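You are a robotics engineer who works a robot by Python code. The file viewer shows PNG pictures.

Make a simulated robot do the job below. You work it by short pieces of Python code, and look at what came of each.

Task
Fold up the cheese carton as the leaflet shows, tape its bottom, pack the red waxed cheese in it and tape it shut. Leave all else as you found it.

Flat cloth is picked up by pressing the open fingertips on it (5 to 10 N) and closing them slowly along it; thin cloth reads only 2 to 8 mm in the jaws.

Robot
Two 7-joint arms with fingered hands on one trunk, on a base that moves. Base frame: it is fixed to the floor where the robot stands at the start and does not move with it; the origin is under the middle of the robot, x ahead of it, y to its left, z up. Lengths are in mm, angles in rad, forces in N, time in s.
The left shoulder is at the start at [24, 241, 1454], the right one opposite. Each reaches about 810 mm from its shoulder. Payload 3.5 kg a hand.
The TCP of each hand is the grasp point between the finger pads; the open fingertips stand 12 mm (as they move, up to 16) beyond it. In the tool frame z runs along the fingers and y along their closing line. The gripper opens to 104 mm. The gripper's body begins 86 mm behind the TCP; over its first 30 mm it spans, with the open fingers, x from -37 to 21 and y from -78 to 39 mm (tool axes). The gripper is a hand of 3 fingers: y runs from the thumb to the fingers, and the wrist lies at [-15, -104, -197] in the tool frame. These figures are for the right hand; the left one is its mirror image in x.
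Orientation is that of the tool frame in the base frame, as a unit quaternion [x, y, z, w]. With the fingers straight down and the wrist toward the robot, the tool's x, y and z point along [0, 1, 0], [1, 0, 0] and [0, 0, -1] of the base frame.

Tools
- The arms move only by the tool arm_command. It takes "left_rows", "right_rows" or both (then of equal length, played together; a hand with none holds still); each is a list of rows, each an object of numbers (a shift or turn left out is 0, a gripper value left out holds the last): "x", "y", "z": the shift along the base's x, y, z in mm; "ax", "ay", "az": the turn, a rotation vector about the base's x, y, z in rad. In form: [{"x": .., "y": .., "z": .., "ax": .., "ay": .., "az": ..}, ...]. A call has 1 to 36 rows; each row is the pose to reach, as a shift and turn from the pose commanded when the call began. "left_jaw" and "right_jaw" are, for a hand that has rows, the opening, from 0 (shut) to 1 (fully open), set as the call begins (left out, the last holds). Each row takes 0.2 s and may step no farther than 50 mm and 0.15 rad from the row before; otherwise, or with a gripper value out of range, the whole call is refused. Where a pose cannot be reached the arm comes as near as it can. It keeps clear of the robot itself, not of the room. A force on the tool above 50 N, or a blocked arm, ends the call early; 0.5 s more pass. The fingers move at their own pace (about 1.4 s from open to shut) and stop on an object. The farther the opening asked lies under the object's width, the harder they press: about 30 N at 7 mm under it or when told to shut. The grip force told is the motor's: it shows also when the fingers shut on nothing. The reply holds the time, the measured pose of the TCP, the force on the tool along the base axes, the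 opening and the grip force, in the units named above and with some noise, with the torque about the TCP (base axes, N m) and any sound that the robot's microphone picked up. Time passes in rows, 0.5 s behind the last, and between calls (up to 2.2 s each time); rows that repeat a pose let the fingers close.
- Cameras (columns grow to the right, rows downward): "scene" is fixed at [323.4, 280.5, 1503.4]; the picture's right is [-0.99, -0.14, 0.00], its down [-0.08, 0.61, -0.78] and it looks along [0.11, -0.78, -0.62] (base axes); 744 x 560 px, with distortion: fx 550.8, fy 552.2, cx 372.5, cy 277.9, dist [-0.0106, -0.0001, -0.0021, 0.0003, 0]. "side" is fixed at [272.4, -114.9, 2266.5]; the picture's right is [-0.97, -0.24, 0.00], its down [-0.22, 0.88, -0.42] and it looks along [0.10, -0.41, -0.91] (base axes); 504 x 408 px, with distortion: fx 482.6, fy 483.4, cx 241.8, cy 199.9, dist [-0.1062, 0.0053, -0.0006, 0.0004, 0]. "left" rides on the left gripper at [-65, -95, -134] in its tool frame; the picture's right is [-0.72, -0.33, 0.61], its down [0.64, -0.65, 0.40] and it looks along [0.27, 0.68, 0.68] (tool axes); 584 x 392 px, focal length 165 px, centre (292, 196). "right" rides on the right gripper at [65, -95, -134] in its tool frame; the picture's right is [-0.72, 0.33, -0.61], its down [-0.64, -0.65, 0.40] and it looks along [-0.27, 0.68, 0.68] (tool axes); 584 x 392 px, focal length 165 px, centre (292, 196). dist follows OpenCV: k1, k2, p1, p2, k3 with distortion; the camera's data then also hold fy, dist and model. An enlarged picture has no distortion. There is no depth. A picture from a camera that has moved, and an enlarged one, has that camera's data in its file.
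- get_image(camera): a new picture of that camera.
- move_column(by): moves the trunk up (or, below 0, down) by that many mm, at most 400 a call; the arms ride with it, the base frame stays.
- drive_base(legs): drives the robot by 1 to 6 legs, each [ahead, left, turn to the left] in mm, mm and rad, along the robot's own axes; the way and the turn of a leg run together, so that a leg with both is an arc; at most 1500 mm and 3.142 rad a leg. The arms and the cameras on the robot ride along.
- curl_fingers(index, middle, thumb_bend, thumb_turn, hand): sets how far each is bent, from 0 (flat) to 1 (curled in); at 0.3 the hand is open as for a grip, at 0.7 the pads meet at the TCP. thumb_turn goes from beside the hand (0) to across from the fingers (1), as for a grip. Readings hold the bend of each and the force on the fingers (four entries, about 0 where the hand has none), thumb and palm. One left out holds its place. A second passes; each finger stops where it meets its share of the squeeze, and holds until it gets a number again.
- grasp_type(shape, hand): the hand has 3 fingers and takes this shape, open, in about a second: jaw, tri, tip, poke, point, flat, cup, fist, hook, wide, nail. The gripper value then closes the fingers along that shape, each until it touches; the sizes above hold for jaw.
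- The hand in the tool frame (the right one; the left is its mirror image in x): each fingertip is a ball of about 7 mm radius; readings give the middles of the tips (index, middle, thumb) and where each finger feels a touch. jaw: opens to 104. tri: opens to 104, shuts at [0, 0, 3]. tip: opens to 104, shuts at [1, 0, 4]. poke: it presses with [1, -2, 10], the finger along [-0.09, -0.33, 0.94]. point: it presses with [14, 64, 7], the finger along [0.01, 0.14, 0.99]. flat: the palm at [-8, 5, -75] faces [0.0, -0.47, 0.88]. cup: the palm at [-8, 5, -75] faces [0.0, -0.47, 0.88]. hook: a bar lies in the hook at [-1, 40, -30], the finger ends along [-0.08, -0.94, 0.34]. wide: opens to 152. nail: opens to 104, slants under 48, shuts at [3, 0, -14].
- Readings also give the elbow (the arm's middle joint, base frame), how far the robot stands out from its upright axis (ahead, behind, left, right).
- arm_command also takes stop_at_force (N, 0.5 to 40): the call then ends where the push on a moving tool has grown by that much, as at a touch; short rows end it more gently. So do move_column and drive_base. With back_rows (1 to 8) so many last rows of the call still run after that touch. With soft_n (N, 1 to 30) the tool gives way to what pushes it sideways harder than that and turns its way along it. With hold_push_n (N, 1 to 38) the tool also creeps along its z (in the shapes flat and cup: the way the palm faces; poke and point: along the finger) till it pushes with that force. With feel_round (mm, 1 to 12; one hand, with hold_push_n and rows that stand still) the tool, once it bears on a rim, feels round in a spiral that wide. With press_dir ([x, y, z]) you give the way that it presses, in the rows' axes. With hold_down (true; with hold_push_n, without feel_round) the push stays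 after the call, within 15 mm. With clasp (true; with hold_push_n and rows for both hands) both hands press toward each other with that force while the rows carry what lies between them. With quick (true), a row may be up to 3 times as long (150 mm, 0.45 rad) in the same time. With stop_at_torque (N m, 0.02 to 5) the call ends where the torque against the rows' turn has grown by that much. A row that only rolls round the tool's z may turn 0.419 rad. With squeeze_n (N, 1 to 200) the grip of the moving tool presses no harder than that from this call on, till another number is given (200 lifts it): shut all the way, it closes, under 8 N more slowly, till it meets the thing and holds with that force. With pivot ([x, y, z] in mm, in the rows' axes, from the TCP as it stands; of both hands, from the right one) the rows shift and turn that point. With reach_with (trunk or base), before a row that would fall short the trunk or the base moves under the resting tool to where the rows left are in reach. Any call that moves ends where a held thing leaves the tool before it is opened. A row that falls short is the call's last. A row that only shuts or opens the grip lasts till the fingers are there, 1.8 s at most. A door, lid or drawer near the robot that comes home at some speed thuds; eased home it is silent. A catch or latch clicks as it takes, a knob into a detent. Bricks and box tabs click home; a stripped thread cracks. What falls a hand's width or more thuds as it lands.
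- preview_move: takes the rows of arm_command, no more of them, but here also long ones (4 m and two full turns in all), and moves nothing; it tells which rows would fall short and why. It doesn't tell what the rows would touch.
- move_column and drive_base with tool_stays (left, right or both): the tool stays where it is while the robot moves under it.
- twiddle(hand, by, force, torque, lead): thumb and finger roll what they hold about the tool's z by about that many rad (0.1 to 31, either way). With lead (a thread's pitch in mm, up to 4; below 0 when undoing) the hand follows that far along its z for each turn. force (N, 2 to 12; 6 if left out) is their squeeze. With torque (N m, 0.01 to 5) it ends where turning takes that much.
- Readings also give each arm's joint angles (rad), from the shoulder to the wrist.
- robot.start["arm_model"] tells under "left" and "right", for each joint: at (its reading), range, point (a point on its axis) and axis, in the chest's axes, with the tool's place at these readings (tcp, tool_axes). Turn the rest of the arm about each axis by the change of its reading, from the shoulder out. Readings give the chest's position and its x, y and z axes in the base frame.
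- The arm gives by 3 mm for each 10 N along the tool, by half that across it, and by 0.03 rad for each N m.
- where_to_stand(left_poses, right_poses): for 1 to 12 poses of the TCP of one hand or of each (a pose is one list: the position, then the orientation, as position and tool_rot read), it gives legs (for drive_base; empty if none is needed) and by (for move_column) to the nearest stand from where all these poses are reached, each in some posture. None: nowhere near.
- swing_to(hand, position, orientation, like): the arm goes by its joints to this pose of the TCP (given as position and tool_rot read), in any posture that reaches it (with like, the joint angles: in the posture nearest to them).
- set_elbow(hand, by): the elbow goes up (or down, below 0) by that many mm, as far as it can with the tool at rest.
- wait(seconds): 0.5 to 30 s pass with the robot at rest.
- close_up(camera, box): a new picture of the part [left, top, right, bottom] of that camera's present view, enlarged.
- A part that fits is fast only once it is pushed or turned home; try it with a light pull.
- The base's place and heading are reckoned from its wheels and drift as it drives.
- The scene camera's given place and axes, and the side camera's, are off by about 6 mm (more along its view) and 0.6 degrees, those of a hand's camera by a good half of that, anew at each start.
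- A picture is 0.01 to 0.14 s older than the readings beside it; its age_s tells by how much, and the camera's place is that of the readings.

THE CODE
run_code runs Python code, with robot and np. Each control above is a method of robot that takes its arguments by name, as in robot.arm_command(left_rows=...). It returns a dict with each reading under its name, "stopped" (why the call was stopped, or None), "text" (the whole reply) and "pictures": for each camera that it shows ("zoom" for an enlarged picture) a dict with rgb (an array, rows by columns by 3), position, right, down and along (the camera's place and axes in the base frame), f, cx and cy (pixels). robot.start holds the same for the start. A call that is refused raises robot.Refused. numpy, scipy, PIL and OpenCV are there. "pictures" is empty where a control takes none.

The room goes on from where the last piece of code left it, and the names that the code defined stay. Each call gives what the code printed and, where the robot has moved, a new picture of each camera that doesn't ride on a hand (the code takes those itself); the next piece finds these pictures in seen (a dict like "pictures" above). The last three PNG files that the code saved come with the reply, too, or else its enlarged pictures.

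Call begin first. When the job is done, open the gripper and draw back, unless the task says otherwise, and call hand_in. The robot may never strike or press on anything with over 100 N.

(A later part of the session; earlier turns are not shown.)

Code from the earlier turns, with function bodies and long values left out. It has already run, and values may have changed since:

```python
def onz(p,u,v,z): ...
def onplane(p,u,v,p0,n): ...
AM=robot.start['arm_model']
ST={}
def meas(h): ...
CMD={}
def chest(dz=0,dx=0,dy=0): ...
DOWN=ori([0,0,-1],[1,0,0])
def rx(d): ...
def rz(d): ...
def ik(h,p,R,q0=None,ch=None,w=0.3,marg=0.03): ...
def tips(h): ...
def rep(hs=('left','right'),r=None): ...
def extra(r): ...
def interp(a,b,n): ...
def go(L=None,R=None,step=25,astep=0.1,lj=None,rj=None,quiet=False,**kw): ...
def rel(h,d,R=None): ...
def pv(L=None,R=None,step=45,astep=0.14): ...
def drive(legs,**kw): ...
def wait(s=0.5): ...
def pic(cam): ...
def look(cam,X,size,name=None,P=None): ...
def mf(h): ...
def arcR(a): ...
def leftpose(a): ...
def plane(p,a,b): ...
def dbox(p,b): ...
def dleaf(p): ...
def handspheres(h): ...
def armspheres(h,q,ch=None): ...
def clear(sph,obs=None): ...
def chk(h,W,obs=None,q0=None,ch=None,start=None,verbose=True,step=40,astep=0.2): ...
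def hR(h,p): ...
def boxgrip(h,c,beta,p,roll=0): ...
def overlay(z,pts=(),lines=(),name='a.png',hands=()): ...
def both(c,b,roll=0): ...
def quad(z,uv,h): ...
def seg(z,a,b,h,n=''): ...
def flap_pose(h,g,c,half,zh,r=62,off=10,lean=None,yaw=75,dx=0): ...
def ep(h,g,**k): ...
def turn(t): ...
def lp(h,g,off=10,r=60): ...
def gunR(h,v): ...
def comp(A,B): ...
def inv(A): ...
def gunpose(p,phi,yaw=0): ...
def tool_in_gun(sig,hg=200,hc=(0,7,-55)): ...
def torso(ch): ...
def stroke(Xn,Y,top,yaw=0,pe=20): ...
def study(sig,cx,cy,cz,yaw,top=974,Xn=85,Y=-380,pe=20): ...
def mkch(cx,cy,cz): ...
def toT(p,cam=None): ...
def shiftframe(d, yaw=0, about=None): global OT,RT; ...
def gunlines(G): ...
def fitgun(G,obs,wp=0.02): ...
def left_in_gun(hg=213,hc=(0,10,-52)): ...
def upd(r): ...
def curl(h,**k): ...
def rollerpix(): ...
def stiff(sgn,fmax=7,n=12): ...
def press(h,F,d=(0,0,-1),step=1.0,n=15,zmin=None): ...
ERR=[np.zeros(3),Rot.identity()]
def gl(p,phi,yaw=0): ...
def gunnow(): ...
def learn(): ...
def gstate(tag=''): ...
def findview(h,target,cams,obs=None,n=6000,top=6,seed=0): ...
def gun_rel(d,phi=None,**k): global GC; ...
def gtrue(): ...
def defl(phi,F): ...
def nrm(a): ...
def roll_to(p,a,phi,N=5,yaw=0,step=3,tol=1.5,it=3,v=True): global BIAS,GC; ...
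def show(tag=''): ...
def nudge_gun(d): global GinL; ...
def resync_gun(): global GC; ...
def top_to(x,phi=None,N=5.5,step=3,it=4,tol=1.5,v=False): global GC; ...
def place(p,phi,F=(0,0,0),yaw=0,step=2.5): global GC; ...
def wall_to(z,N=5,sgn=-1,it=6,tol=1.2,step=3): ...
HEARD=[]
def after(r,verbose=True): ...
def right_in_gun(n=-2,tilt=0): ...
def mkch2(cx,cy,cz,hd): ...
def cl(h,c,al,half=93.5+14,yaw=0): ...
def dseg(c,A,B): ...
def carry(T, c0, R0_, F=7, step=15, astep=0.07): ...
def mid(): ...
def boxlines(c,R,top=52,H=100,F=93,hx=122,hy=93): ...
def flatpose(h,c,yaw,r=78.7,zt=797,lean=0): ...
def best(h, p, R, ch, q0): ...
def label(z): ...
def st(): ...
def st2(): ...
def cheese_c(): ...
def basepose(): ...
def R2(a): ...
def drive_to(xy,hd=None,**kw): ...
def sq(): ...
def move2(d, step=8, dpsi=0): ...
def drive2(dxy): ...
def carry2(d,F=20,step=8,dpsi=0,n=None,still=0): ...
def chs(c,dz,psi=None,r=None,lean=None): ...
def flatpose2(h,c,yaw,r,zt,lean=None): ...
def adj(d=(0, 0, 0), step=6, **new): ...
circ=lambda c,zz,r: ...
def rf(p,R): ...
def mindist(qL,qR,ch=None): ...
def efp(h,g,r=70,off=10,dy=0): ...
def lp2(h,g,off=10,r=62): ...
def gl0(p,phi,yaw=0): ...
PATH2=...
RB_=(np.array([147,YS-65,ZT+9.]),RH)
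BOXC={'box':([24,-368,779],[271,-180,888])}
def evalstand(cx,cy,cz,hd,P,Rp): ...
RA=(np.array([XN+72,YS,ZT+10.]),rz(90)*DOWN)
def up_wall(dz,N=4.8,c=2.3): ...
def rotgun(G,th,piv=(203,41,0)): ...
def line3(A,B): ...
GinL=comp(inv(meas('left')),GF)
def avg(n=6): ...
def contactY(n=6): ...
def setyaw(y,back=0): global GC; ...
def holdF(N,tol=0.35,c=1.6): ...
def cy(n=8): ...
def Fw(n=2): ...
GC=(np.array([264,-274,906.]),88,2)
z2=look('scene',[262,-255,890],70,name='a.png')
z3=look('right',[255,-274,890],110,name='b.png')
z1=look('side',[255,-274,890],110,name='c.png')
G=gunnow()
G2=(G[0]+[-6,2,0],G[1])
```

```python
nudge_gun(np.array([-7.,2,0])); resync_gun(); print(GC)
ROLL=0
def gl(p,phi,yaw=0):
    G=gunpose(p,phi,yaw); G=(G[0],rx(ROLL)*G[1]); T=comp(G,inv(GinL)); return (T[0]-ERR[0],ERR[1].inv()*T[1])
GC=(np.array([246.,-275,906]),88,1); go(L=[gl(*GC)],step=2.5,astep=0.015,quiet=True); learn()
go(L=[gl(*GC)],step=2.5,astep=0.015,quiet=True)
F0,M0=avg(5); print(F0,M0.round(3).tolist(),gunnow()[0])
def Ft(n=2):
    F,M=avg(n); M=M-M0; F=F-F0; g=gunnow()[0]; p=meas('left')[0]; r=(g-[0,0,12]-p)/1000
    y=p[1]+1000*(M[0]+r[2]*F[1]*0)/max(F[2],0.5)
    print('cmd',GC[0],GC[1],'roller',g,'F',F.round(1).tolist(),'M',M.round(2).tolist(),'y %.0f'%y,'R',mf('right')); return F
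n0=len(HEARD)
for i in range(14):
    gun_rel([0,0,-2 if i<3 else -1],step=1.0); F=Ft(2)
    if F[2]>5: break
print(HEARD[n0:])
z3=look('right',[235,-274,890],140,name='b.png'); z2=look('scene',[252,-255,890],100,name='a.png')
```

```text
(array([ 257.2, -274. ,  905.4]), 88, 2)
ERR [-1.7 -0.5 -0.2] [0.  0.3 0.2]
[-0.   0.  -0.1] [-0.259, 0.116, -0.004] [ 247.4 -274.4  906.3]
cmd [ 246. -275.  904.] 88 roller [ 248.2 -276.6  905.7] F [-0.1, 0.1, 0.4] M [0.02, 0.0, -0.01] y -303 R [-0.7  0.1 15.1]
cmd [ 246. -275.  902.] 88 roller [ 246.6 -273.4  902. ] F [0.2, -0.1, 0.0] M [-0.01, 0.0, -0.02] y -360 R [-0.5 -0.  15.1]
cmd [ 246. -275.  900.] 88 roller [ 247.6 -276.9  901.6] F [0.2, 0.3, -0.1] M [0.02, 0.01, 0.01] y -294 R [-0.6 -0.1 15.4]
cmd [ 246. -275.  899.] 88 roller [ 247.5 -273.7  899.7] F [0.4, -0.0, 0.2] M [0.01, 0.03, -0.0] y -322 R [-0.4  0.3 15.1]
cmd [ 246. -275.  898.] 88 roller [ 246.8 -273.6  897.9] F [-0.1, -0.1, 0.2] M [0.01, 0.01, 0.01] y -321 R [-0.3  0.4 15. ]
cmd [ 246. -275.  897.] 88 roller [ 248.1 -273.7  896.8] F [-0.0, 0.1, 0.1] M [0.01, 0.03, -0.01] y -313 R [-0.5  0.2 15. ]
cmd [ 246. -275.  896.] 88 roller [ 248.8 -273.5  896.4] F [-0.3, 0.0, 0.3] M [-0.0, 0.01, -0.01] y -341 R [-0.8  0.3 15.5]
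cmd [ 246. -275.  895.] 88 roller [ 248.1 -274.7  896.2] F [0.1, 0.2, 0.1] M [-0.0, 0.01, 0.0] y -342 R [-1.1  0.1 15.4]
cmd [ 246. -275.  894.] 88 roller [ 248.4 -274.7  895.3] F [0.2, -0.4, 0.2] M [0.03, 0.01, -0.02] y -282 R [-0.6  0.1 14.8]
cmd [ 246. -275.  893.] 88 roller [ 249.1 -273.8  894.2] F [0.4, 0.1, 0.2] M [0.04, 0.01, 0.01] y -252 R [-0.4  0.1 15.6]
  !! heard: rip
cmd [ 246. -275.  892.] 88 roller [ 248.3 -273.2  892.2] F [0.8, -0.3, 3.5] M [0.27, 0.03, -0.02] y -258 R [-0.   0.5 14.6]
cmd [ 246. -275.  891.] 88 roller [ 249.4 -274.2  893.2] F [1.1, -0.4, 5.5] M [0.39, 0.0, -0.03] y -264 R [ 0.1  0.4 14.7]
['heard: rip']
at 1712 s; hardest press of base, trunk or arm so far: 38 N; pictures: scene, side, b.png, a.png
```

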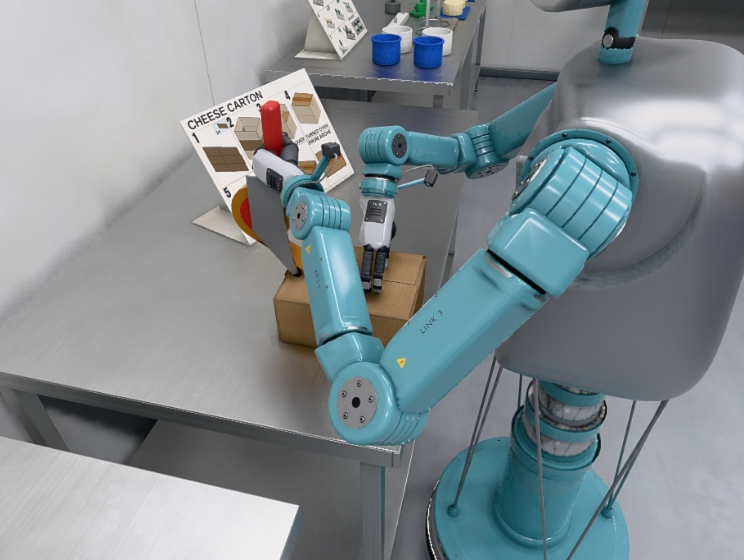

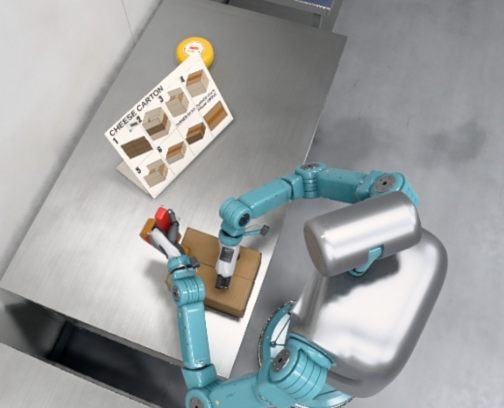

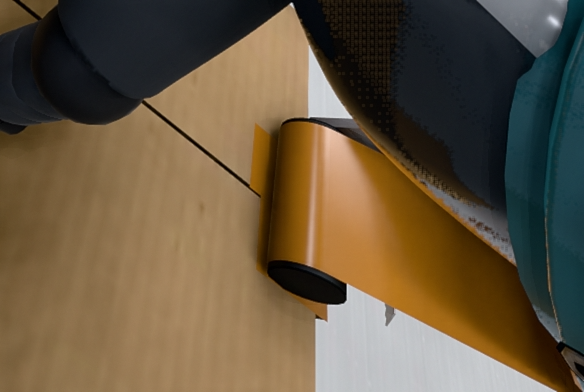

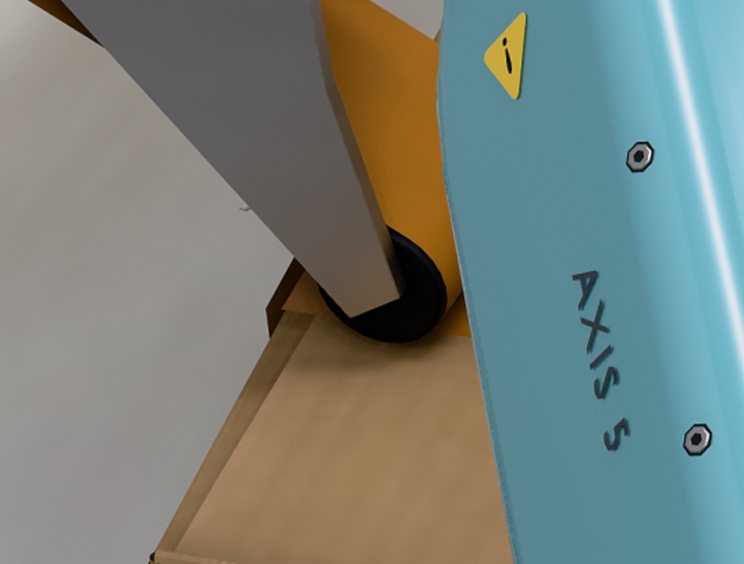

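```python
def roll_top(dx,phi,N=6.5,dy=0):
    global GC
    n=np.array([0,0,1.]); Fz=(np.mean([mf('left')],0)-F0)[2]
    d0,_=defl(GC[1],N*n); d,perp=defl(phi,N*n); c=6.5*(n@perp)**2+0.45
    dz=np.clip((Fz-N)*c*0.7,-1.2,1.5)+d0[2]-d[2]
    GC=(GC[0]+[dx-(d[0]-d0[0]),dy,dz],phi,GC[2]); go(L=[gl(*GC)],step=3,astep=0.02,quiet=True); wait(.5)
    return Ft(1)
n0=len(HEARD)
for ph in [87,86,84.5,83,81.5]:
    F=roll_top(-8,ph)
    if any('snap' in h for h in HEARD[n0:]) or F[0]>4 or F[2]>12: break
print(HEARD[n0:])
z3=look('right',[215,-274,890],170,name='b.png'); z2=look('scene',[232,-265,890],130,name='a.png'); z1=look('side',[232,-274,890],160,name='c.png')
```

```text
cmd [ 237.4 -275.   890.9] 87 roller [ 240.2 -272.9  894. ] F [0.7, 0.5, 4.1] M [0.43, -0.03, -0.03] y -229 R [-0.1  0.4 14.6]
  !! heard: rip
cmd [ 228.9 -275.   890.1] 86 roller [ 233.4 -272.8  892.4] F [1.1, -0.3, 7.0] M [0.5, -0.09, -0.05] y -265 R [ 0.3  0.3 14.5]
cmd [ 220.  -275.   890.4] 84.5 roller [ 224.6 -272.3  893.5] F [0.9, 0.1, 5.7] M [0.47, -0.1, -0.09] y -253 R [-0.1  0.2 14.8]
cmd [ 211.1 -275.   890.3] 83 roller [ 213.6 -273.1  894.5] F [0.7, -0.2, 5.3] M [0.51, -0.16, -0.05] y -240 R [-0.1  0.1 15. ]
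  !! heard: rip
cmd [ 202.2 -275.   889.9] 81.5 roller [ 206.6 -272.9  894.2] F [1.6, -0.3, 6.1] M [0.54, -0.25, -0.08] y -248 R [-0.1  0.6 14.3]
['heard: rip', 'heard: rip']
at 1724 s; hardest press of base, trunk or arm so far: 38 N; pictures: scene, side, b.png, a.png, c.png
```

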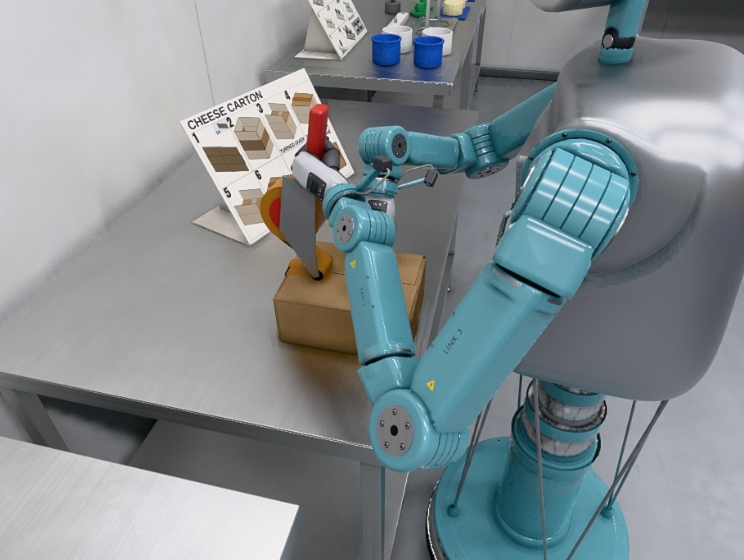

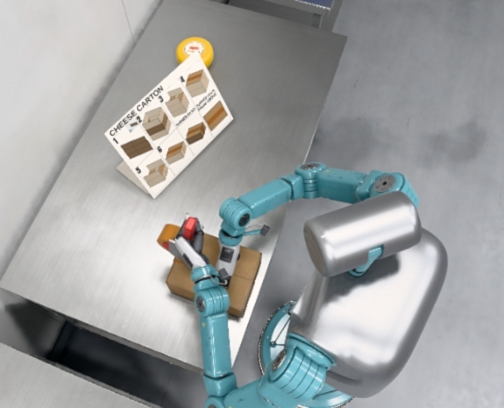

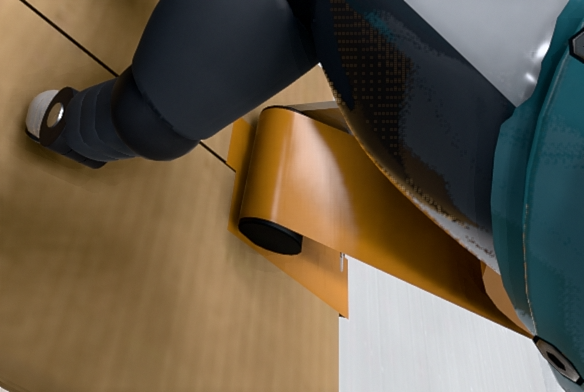

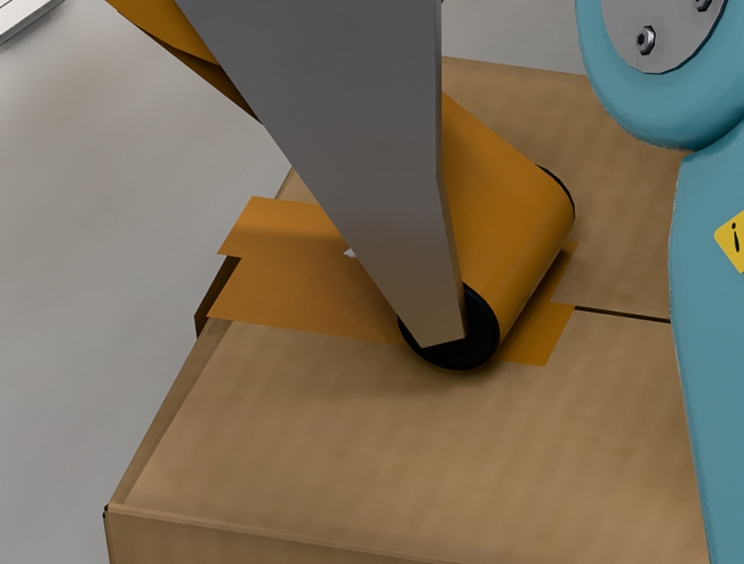

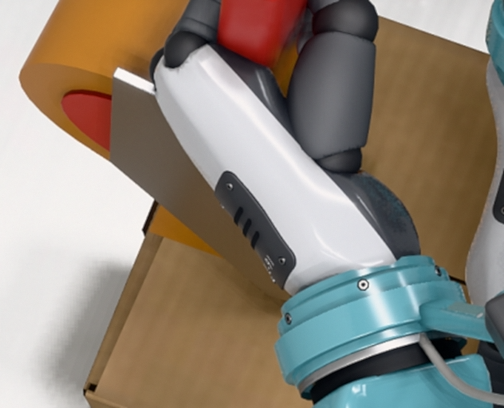

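```python
print(RA,RB_,BOXC)
qL=np.array(ST['left_joint angles']); qR=np.array(ST['right_joint angles']); print(qL.round(2).tolist(),qR.round(2).tolist(),ST['chest'] if 'chest' in ST else [k for k in ST])
q=qL
for x,ph in [(202,81.5),(185,78),(170,75),(155,72),(140,70),(120,69)]:
    q,e=ik('left',*gl([x,-275,890],ph,1),q,None); rg=np.array(AM['left']['range']); m=np.minimum(q-rg[:,0],rg[:,1]-q)
    print(x,ph,round(e,1),round(m.min(),2),m.argmin()+1,mindist(q,qR,None),clear(armspheres('left',q,None),BOXC)[:2])
```

```text
(array([  98., -273.,  896.]), Rotation.from_matrix(array([[-1.,  0.,  0.],
                            [ 0.,  1.,  0.],
                            [ 0.,  0., -1.]]))) (array([ 147., -338.,  895.]), Rotation.from_matrix(array([[ 0. ,  1. ,  0. ],
                            [ 0.7,  0. ,  0.7],
                            [ 0.7,  0. , -0.7]]))) {'box': ([24, -368, 779], [271, -180, 888])}
[0.4, 0.53, -0.6, 2.26, 0.12, -0.48, 1.89] [0.91, 0.21, -1.03, 1.8, 1.17, -1.41, -0.53] ['stopped', 'text', 'clock', 'left_position', 'left_tool_rot', 'left_force', 'left_mean force', 'left_moment', 'left_gripper_width', 'left_gripper_force', 'left_shape', 'left_bend', 'left_finger forces', 'left_fingertips', 'left_joint angles', 'left_elbow', 'right_position', 'right_tool_rot', 'right_force', 'right_mean force', 'right_moment', 'right_gripper_width', 'right_gripper_force', 'right_shape', 'right_bend', 'right_finger forces', 'right_fingertips', 'right_joint angles', 'right_elbow', 'trunk travel left (down, up)', 'robot x, y, heading', 'stands out', 'chest position', 'chest axes', "left joints allow a turn about the tool's z of", "right joints allow a turn about the tool's z of", 'stopped in row 8 (left hand)', 'stopped in row 7 (right hand)', 'stopped in row 11 (right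 hand)', 'the left wrist leant on something, up to 38 N', 'hardest press of base, trunk or arm so far', 'the left wrist leant on something, up to 37 N', 'the left wrist leant on something, up to 36 N', 'stopped in row 9 (right hand)', 'stopped in row 14 (left hand)', 'stopped in row 8 (right hand)', 'stopped in row 14 (right hand)', 'stopped in row 4 (right hand)', 'right hand out of reach, approached as far as the arm can', 'heard', 'stopped in row 15 (left hand)', 'left_touch', 'right_touch']
202 81.5 0.0 0.26 4 (46, 'w2', 'knuck') [(65, 'elbow', 'nb'), (113, 'fore', 'nb')]
185 78 0.0 0.18 4 (39, 'w2', 'knuck') [(81, 'elbow', 'nb'), (114, 'wrist', 'box')]
170 75 0.0 0.13 4 (37, 'w2', 'knuck') [(100, 'elbow', 'nb'), (108, 'wrist', 'box')]
155 72 0.0 0.08 4 (40, 'knuck', 'w2') [(101, 'wrist', 'box'), (108, 'fore', 'box')]
140 70 0.0 0.05 4 (37, 'knuck', 'w2') [(98, 'wrist', 'box'), (109, 'fore', 'box')]
120 69 4.7 0.03 4 (35, 'knuck', 'w2') [(95, 'wrist', 'box'), (111, 'fore', 'box')]
at 1724 s; hardest press of base, trunk or arm so far: 38 N; pictures: none, as the robot has not moved
```

```python
def gunpts(G):
    P=[]
    for L in gunlines(G):
        L=np.array(L)
        for a,b in zip(L[:-1],L[1:]):
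            n=int(np.linalg.norm(b-a)/10)+1
            P+=[a+(b-a)*t for t in np.linspace(0,1,n+1)]
    return np.array(P)
def gclear(G,qR,ch=None):
    P=gunpts(G); return min((round(float(np.linalg.norm(P-c,axis=1).min()-r)),n) for n,c,r in armspheres('right',qR,ch))
RH=rx(42)*DOWN
WR=[((96,-273,912),rz(90)*DOWN),((90,-345,918),rz(90)*DOWN),((100,-350,920),rx(25)*rz(50)*DOWN),((125,-348,915),RH),((140,-340,903),RH)]
q=qR; cur=CMD['right']; G=gunnow()
for w in WR:
    nx=(np.array(w[0],float),w[1])
    for p,R in interp(cur,nx,4):
        q,e=ik('right',p,R,q,None); rg=np.array(AM['right']['range']); m=np.minimum(q-rg[:,0],rg[:,1]-q)
        print(p,round(e,1),round(m.min(),2),m.argmin()+1,mindist(qL,q),gclear(G,q),clear(armspheres('right',q,None),BOXC)[:1])
    cur=nx
pv(R=WR)
ql=qL
for x,ph in [(185,78),(170,75),(155,72),(140,70)]:
    ql,e=ik('left',*gl([x,-275,890],ph,1),ql,None); print(x,mindist(ql,q),gclear(gunpose([x,-275,895],ph,1),q))
```

```text
[  97.3 -271.6  900.8] 0.0 0.59 6 (45, 'w2', 'knuck') (54, 'w2') [(71, 'knuck', 'box')]
[  96.9 -272.1  904.5] 0.0 0.58 6 (42, 'w2', 'knuck') (55, 'w2') [(75, 'knuck', 'box')]
[  96.4 -272.5  908.2] 0.0 0.57 6 (40, 'w2', 'knuck') (56, 'wrist') [(78, 'knuck', 'box')]
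[  96. -273.  912.] 0.0 0.57 6 (37, 'w2', 'knuck') (56, 'wrist') [(82, 'knuck', 'box')]
[  94.5 -291.   913.5] 0.0 0.56 6 (47, 'w2', 'knuck') (67, 'palm') [(83, 'knuck', 'box')]
[  93. -309.  915.] 0.0 0.55 6 (60, 'w2', 'knuck') (71, 'palm') [(85, 'knuck', 'box')]
[  91.5 -327.   916.5] 0.0 0.54 6 (73, 'w2', 'knuck') (78, 'palm') [(86, 'knuck', 'box')]
[  90. -345.  918.] 0.0 0.54 6 (87, 'w2', 'knuck') (83, 'knuck') [(88, 'knuck', 'box')]
[  92.5 -346.2  918.5] 0.0 0.53 4 (91, 'w3', 'knuck') (76, 'knuck') [(91, 'knuck', 'box')]
[  95.  -347.5  919. ] 0.0 0.49 4 (97, 'w3', 'knuck') (72, 'knuck') [(92, 'knuck', 'box')]
[  97.5 -348.8  919.5] 0.0 0.44 4 (106, 'w3', 'knuck') (73, 'knuck') [(93, 'knuck', 'box')]
[ 100. -350.  920.] 0.0 0.39 4 (117, 'w3', 'knuck') (78, 'knuck') [(91, 'knuck', 'box')]
[ 106.2 -349.5  918.8] 0.0 0.37 4 (125, 'w3', 'knuck') (76, 'knuck') [(86, 'knuck', 'box')]
[ 112.5 -349.   917.5] 0.0 0.35 4 (136, 'palm', 'knuck') (78, 'knuck') [(81, 'knuck', 'box')]
[ 118.8 -348.5  916.2] 0.0 0.34 4 (146, 'palm', 'knuck') (83, 'knuck') [(76, 'knuck', 'box')]
[ 125. -348.  915.] 0.0 0.32 4 (156, 'w3', 'cam') (91, 'knuck') [(71, 'knuck', 'box')]
[ 128.8 -346.   912. ] 0.0 0.34 4 (153, 'w3', 'cam') (88, 'knuck') [(67, 'knuck', 'box')]
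[ 132.5 -344.   909. ] 0.0 0.36 4 (149, 'w3', 'cam') (85, 'knuck') [(64, 'knuck', 'box')]
[ 136.2 -342.   906. ] 0.0 0.38 4 (146, 'w3', 'cam') (83, 'knuck') [(60, 'knuck', 'box')]
[ 140. -340.  903.] 0.0 0.4 4 (143, 'w3', 'cam') (80, 'knuck') [(57, 'knuck', 'box')]
PV 17 every row is in reach
right fingertips at the last pose, as now bent (base frame): [[470.0, -532.0, 895.0], [469.0, -545.0, 885.0], [400.0, -533.0, 893.0]]
185 (129, 'w3', 'cam') (73, 'knuck')
170 (119, 'w3', 'cam') (72, 'knuck')
155 (113, 'palm', 'cam') (72, 'knuck')
140 (106, 'palm', 'cam') (72, 'knuck')
at 1724 s; hardest press of base, trunk or arm so far: 38 N; pictures: scene, side
```

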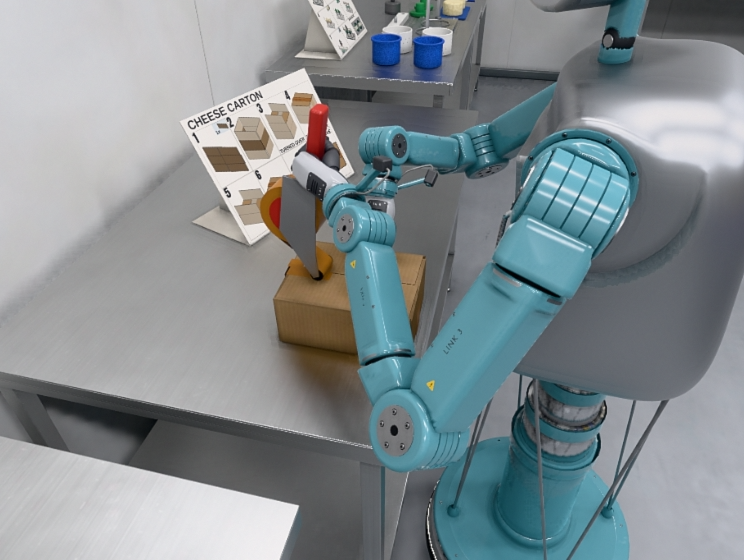

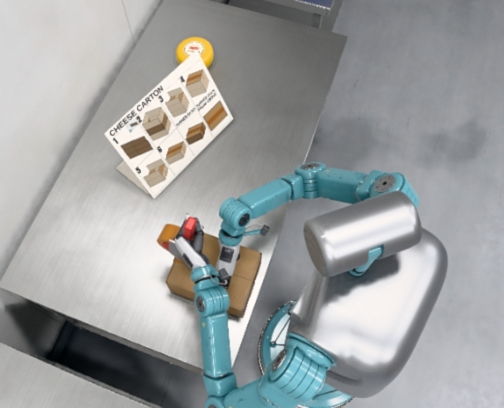

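```python
n0=len(HEARD)
for ph in [80,78.5]:
    F=roll_top(-9,ph)
print(gclear(gunnow(),np.array(ST['right_joint angles'])))
go(R=[((97,-273,900),rz(90)*DOWN)],step=2,quiet=True); Ft(1)
go(R=WR[:2],step=8,quiet=True); Ft(1)
go(R=WR[2:4],step=12,astep=0.07,rj=1.0,quiet=True); Ft(1)
go(R=WR[4:],step=4,quiet=True); print(tips('right')); 
print(HEARD[n0:])
z3=look('right',[150,-300,890],300,name='b.png'); z2=look('scene',[150,-274,890],250,name='a.png'); z1=look('side',[150,-274,890],300,name='c.png')
```

```text
cmd [ 192.4 -275.   889.8] 80 roller [ 199.1 -270.2  894.4] F [1.3, 0.2, 7.3] M [0.63, -0.34, -0.07] y -247 R [-0.2  0.4 14.3]
  !! heard: rip
cmd [ 182.5 -275.   890. ] 78.5 roller [ 187.9 -272.5  894.8] F [0.8, 0.2, 6.2] M [0.53, -0.4, -0.09] y -252 R [-0.1  0.  14.7]
(31, 'w2')
cmd [ 182.5 -275.   890. ] 78.5 roller [ 187.7 -272.2  894.9] F [1.3, -0.1, 5.8] M [0.54, -0.34, -0.06] y -243 R [1.7 1.9 8.1]
cmd [ 182.5 -275.   890. ] 78.5 roller [ 187.8 -272.4  894.9] F [1.0, 0.2, 6.7] M [0.55, -0.36, -0.04] y -254 R [-0.4  0.2 -0.2]
cmd [ 182.5 -275.   890. ] 78.5 roller [ 187.7 -272.4  894.9] F [0.9, 0.1, 6.7] M [0.57, -0.36, -0.08] y -252 R [-0.1  0.1  0.2]
[[ 196.6 -337.3  904.3]
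 [ 196.4 -349.2  893.6]
 [  79.4 -343.8  899.2]]
['heard: rip']
at 1742 s; hardest press of base, trunk or arm so far: 38 N; pictures: scene, side, b.png, a.png, c.png
```

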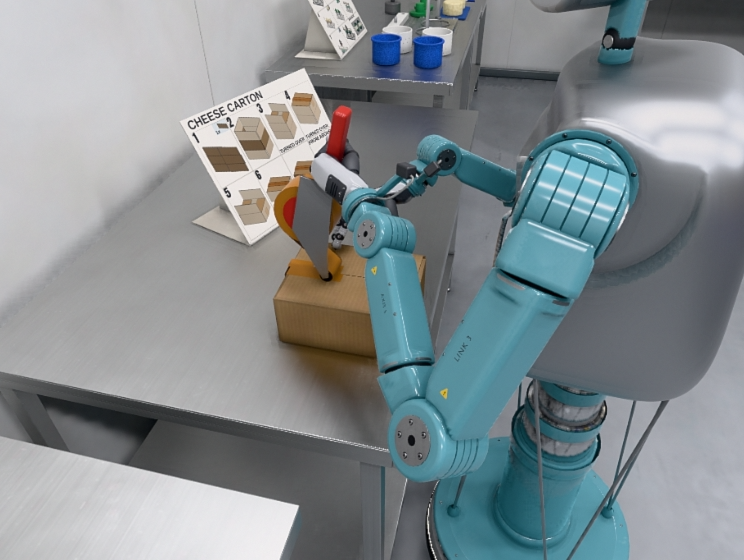

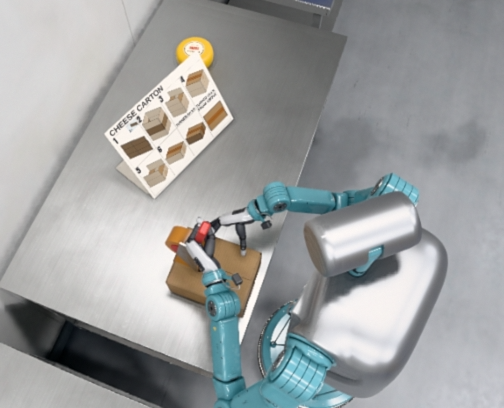

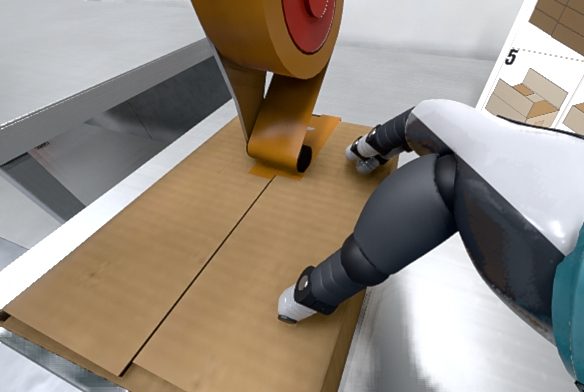

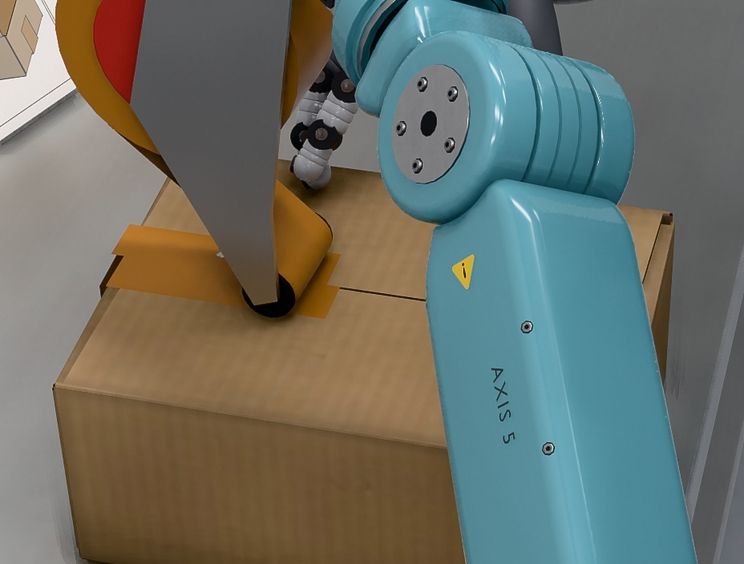

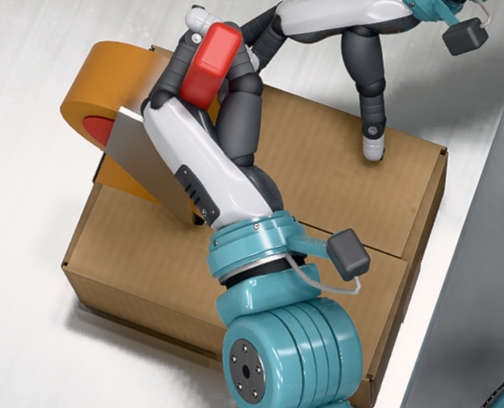

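```python
qL0=np.array(ST['left_joint angles']); print(chest()[0],basepose())
P3=[((178,-274,898),76),((110,-274,898),72)]+PATH2[1:]
for c in [(-400,-262,1208,-0.21),(-420,-262,1208,-0.21),(-420,-235,1208,-0.21),(-440,-235,1208,-0.21),(-420,-262,1208,0),(-400,-262,1208,0),(-420,-290,1208,0),(-380,-235,1208,-0.21)]:
    evalstand(*c,P3,RB_)
```

```text
[-225.9 -264.2 1208.3] (array([-269.2, -256.8]), np.float64(-0.21008355562744385))
(-400, -262, 1208, -0.21) [0.78, 0.47, 0.21, 0.24, 0.58, 0.7, 0.48, 0.3] (118, 'wrist', 'box') R 0.69 (153, 'knuck', 'table') LR 105
(-420, -262, 1208, -0.21) [0.87, 0.55, 0.27, 0.28, 0.61, 0.7, 0.52, 0.33] (118, 'wrist', 'box') R 0.65 (153, 'knuck', 'table') LR 105
(-420, -235, 1208, -0.21) [0.89, 0.59, 0.32, 0.32, 0.65, 0.7, 0.56, 0.37] (118, 'wrist', 'box') R 0.69 (153, 'knuck', 'table') LR 105
(-440, -235, 1208, -0.21) [0.88, 0.67, 0.38, 0.37, 0.69, 0.7, 0.6, 0.41] (118, 'wrist', 'box') R 0.63 (153, 'knuck', 'table') LR 105
(-420, -262, 1208, 0) [0.64, 0.68, 0.45, 0.41, 0.73, 0.83, 0.65, 0.44] (118, 'wrist', 'box') R 0.78 (153, 'knuck', 'table') LR 105
(-400, -262, 1208, 0) [0.69, 0.68, 0.38, 0.36, 0.68, 0.83, 0.6, 0.4] (118, 'wrist', 'box') R 0.85 (153, 'knuck', 'table') LR 105
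(-420, -290, 1208, 0) [0.67, 0.7, 0.42, 0.37, 0.69, 0.9, 0.62, 0.41] (118, 'wrist', 'box') R 0.73 (153, 'knuck', 'table') LR 105
(-380, -235, 1208, -0.21) [0.73, 0.44, 0.2, 0.25, 0.59, 0.7, 0.49, 0.32] (118, 'wrist', 'box') R 0.7 (153, 'knuck', 'table') LR 105
at 1742 s; hardest press of base, trunk or arm so far: 38 N; pictures: none, as the robot has not moved
```

```python
n0=len(HEARD)
gun_rel([-3,0,5],step=1.5); Ft(1); gun_rel([-3,0,8],step=2.5); Ft(1)
go(R=[rel('right',[0,0,10])],step=4,quiet=True)
zA=look('side',[170,-274,900],260); zB=look('scene',[180,-274,900],200); GA=gunnow(); pR=meas('right')[0]
overlay(zB,lines=gunlines(GA),name='a.png',hands=['right'])
drive_to((-466,-258),0.0,tool_stays='both'); rep(); print(chest()[0],HEARD[n0:],gunnow()[0],GA[0])
zC=look('scene',[180,-274,900],200); overlay(zC,lines=gunlines(gunnow()),name='b.png',hands=['right'])
zD=look('side',[170,-274,900],260); overlay(zD,lines=gunlines(gunnow()),name='c.png',hands=['right'])
```

```text
cmd [ 179.5 -275.   895. ] 78.5 roller [ 181.8 -276.   896.4] F [0.0, 0.2, 0.3] M [0.04, 0.04, 0.02] y -258 R [-3.   0.3 11.4]
cmd [ 176.5 -275.   903. ] 78.5 roller [ 177.6 -273.9  903.2] F [0.6, -0.1, 0.1] M [0.03, 0.03, 0.0] y -274 R [-2.9  0.1 11.5]
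  !! heard: rip | stops so far: 1 | stopped in leg 1: the robot was blocked (no touch is felt but through what it carries); the commanded pose is now the measured one
chest [-224.4 -264.  1208.3] [33.0, -428.1, -0.261]
base (array([-267.6, -255.3]), np.float64(-0.20508355562744385))
L p [ 165.7 -336.  1101.4] err [0. 0. 0.] rot [0. 0. 0.] F [-1.1 -1.4  4.7] M [-0.03, 0.2, -0.01] w 30.0 g 78.3 ff [27.6, 41.3, 0.1, 0.1, 50.7, 37.2]
R p [ 139.9 -340.8  902. ] err [0. 0. 0.] rot [0. 0. 0.] F [-0.2 -0.6  0.7] M [-0.02, -0.06, -0.04] w 98.0 g 0.0 ff [0.1, 0.8, 0.0, 0.1, 0.0, 0.1]
[-224.4 -264.  1208.3] ['heard: rip'] [ 181.5 -274.7  894. ] [ 178.5 -274.2  903. ]
at 1763 s; hardest press of base, trunk or arm so far: 38 N; pictures: scene, side, a.png, b.png, c.png
```

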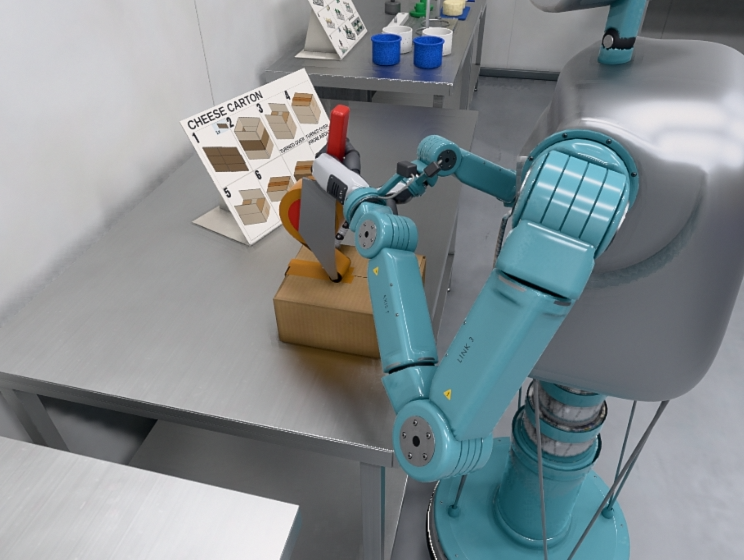

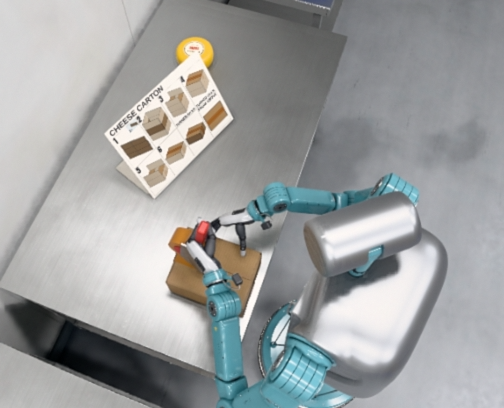

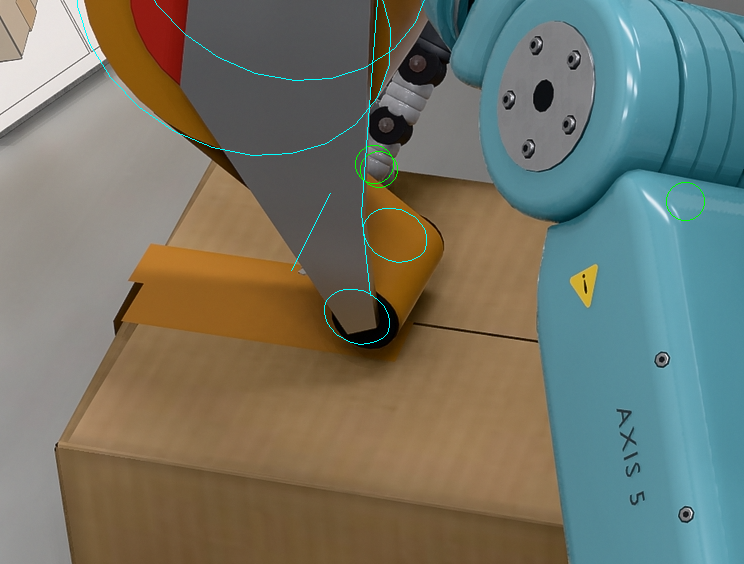

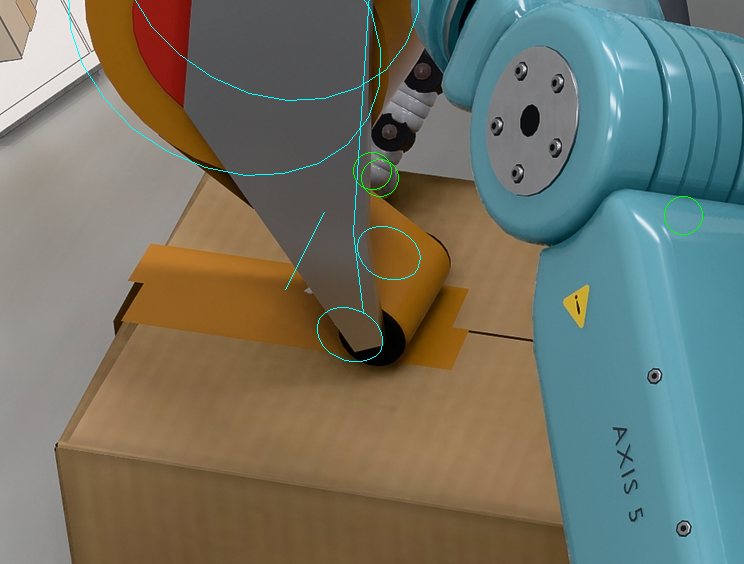

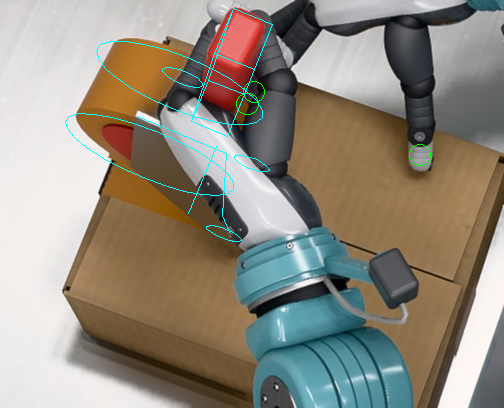

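```python
print(ST['text'][:1500])
resync_gun(); print(GC); n0=len(HEARD)
gun_rel([-3,0,5],step=1.5); gun_rel([-4,0,20],step=4); Ft(1)
go(R=[rel('right',[0,0,30])],step=6,quiet=True); wait(1); rep(); print(gunnow()[0],HEARD[n0:])
zC=look('scene',[180,-274,900],200); overlay(zC,lines=gunlines(gunnow()),name='b.png',hands=['right'])
z3=look('right',[170,-274,890],200,name='c.png')
```

```text
clock: 1762.2
left_position: [461.1, -532.8, 1101.4]
left_tool_rot: [0.56, 0.44, -0.44, 0.547]
left_force: [-1.2, -1.3, 4.7]
left_moment: [-0.02, 0.2, -0.01]
left_gripper_width: 30.0
left_gripper_force: 78.3
left_shape: fingers
left_bend: [0.87, 0.98, 0.99, 0.83]
left_finger forces: [27.6, 41.3, 0.1, 0.1, 50.7, 37.2]
left_fingertips: [[-5.1, -13.8, -32.2], [11.4, -11.5, -56.1], [-19.0, 27.7, -23.9]]
left_touch: [[-11.7, 22.1, -64.4], [10.3, 18.0, -41.2], [-14.9, -1.0, -40.2]]
left_joint angles: [0.297, 0.49, -0.593, 2.351, 0.056, -0.492, 1.84]
left_elbow: [260.8, -105.7, 941.4]
right_position: [435.1, -536.2, 902.0]
right_tool_rot: [0.673, 0.646, 0.272, -0.236]
right_force: [-0.2, -0.6, 0.7]
right_moment: [-0.02, -0.06, -0.04]
right_gripper_width: 98.0
right_gripper_force: 0.0
right_shape: jaw
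right_bend: [0.3, 0.3, 0.34, 0.97]
right_finger forces: [0.1, 0.8, 0.0, 0.1, 0.0, 0.1]
right_fingertips: [[6.3, 57.5, 3.7], [-11.4, 58.5, 3.9], [-0.2, -59.8, 0.8]]
right_touch: [-, [-16.0, 62.5, 10.9], -]
right_joint angles: [0.295, 0.311, -0.524, 2.122, 0.602, -1.138, 0.749]
right_elbow: [84.2, -770.4, 924.4]
trunk travel left (down, up): [-302.0, 452.0]
robot x, y, heading: [33.0, -428.1, -0.261]
stands out: [500.0, 240.0, 441.0, 387.0]
chest position: [75.7, -439.2, 1208.3]
chest axes: [[0.9573, -0.2605, -0.1256], [0.2626, 0.9649, 0.0002], [0.1212, -0.0331, 0.9921]]
heard: rip
hardest press of base, trunk or arm so far: 38 N
stops so far: 1
stopped in leg 1: the robot was blocked (no
(array([ 178.5, -275. ,  893.7]), 78.5, 1)
  !! heard: rip | stops so far: 1
  !! stops so far: 1
  !! stops so far: 1
cmd [ 171.5 -275.   918.7] 78.5 roller [ 173.4 -272.3  918.3] F [-0.2, -0.2, -0.1] M [0.0, 0.03, 0.02] y -333 R [-0.5  0.2 -0.1]
  !! stops so far: 1
  !! stops so far: 1
L p [ 157.9 -333.4 1125.7] err [ 0.1  2.  -0.8] rot [0.1 0.2 0.4] F [-0.4  0.3  0. ] M [-0.27, 0.15, -0.02] w 30.0 g 77.9 ff [27.1, 40.2, 0.1, 0.0, 52.1, 37.0]
R p [ 140.1 -340.2  930.5] err [ 0.3  0.6 -1.5] rot [-0.   0.4 -0. ] F [-0.8 -1.3 -0.2] M [0.0, -0.05, 0.0] w 97.5 g 0.0 ff [0.0, 0.0, 0.1, 0.0, 0.1, 0.0]
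[ 173.4 -272.3  918.2] ['heard: rip']
at 1772 s; hardest press of base, trunk or arm so far: 38 N; pictures: scene, side, b.png, c.png
```

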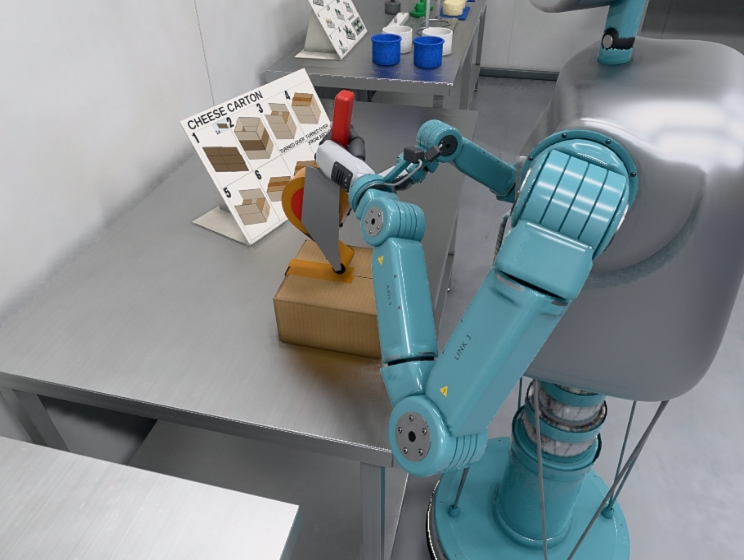

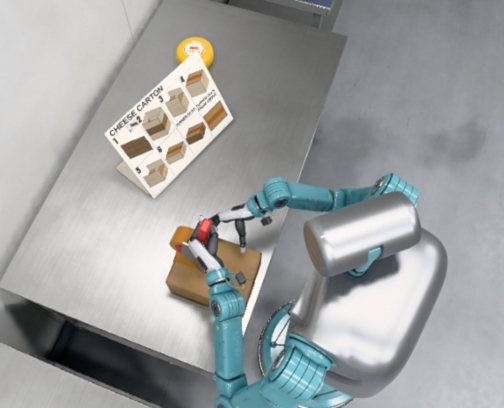

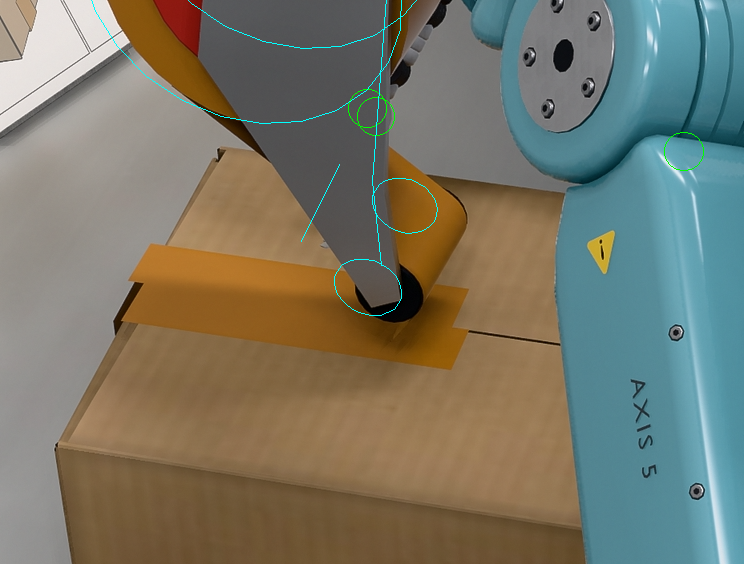

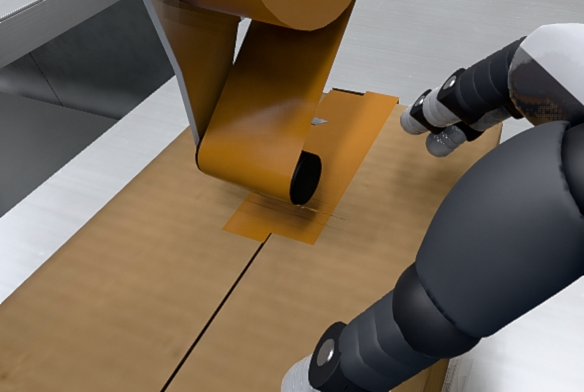

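```python
_extra=extra
def extra(r): return [l for l in _extra(r) if not l.startswith('stops so far')]
n0=len(HEARD); g0=gunnow()[0]
r=drive([[-40,0,0]],tool_stays='both'); print(r['stopped'],basepose()); wait(.5); rep(); print(g0,gunnow()[0],HEARD[n0:])
```

```text
chest [-262.5 -254.7 1207.5] [-6.1, -414.9, -0.264]
None (array([-307.4, -244.3]), np.float64(-0.20808355562744385))
L p [ 159.3 -334.1 1124.9] err [ 1.1 -0.4 -1.1] rot [-0.5  0.4 -0.2] F [0.4 0.  0.3] M [-0.24, 0.17, -0.02] w 30.0 g 78.8 ff [27.3, 40.4, 0.0, 0.0, 52.1, 37.1]
R p [ 140.  -340.7  931.8] err [-0.   0.1  0.1] rot [0. 0. 0.] F [-0.2  0.1 -1.2] M [-0.01, -0.01, -0.01] w 97.5 g 0.1 ff [0.1, 0.0, 0.0, 0.0, 0.0, 0.1]
[ 173.4 -272.3  918.2] [ 173.7 -274.9  916.8] []
at 1777 s; hardest press of base, trunk or arm so far: 38 N; pictures: scene, side
```

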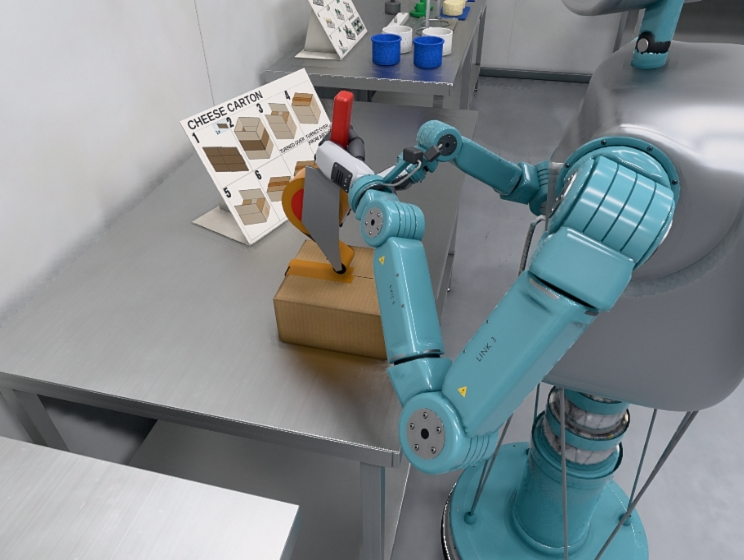

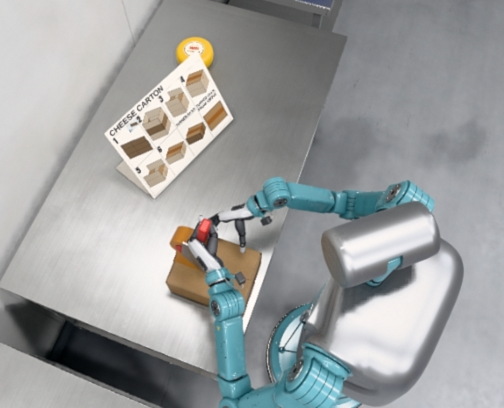

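```python
evalstand(-434,-222,1208,-0.21,P3,RB_)
for k in range(3):
    r=drive([[-58,0,0]],tool_stays='both'); wait(.5); print(r['stopped'],basepose(),gunnow()[0],meas('right')[0],HEARD[n0:])
    if r['stopped']: break
zC=look('scene',[180,-274,900],200); overlay(zC,lines=gunlines(gunnow()),name='b.png',hands=['right'])
zD=look('side',[170,-274,900],260); overlay(zD,lines=gunlines(gunnow()),name='a.png',hands=['right'])
z3=look('right',[170,-274,890],200,name='c.png')
```

```text
(-434, -222, 1208, -0.21) [0.84, 0.67, 0.38, 0.38, 0.7, 0.7, 0.61, 0.42] (118, 'wrist', 'box') R 0.66 (153, 'knuck', 'table') LR 105
chest [-318.9 -242.7 1207.4] [-62.8, -398.5, -0.267]
None (array([-365., -231.]), np.float64(-0.21108355562744385)) [ 172.7 -277.1  915.1] [ 140.9 -341.   932.1] []
chest [-374.4 -231.6 1208.2] [-113.1, -387.4, -0.27]
None (array([-416. , -222.9]), np.float64(-0.21408355562744386)) [ 172.9 -278.8  913.9] [ 140.3 -343.1  931.1] []
chest [-428.9 -220.9 1207.3] [-173.5, -372.4, -0.268]
None (array([-477. , -211.2]), np.float64(-0.21208355562744385)) [ 174.  -280.4  913.2] [ 142.9 -341.5  930.7] []
at 1787 s; hardest press of base, trunk or arm so far: 38 N; pictures: scene, side, b.png, a.png, c.png
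```

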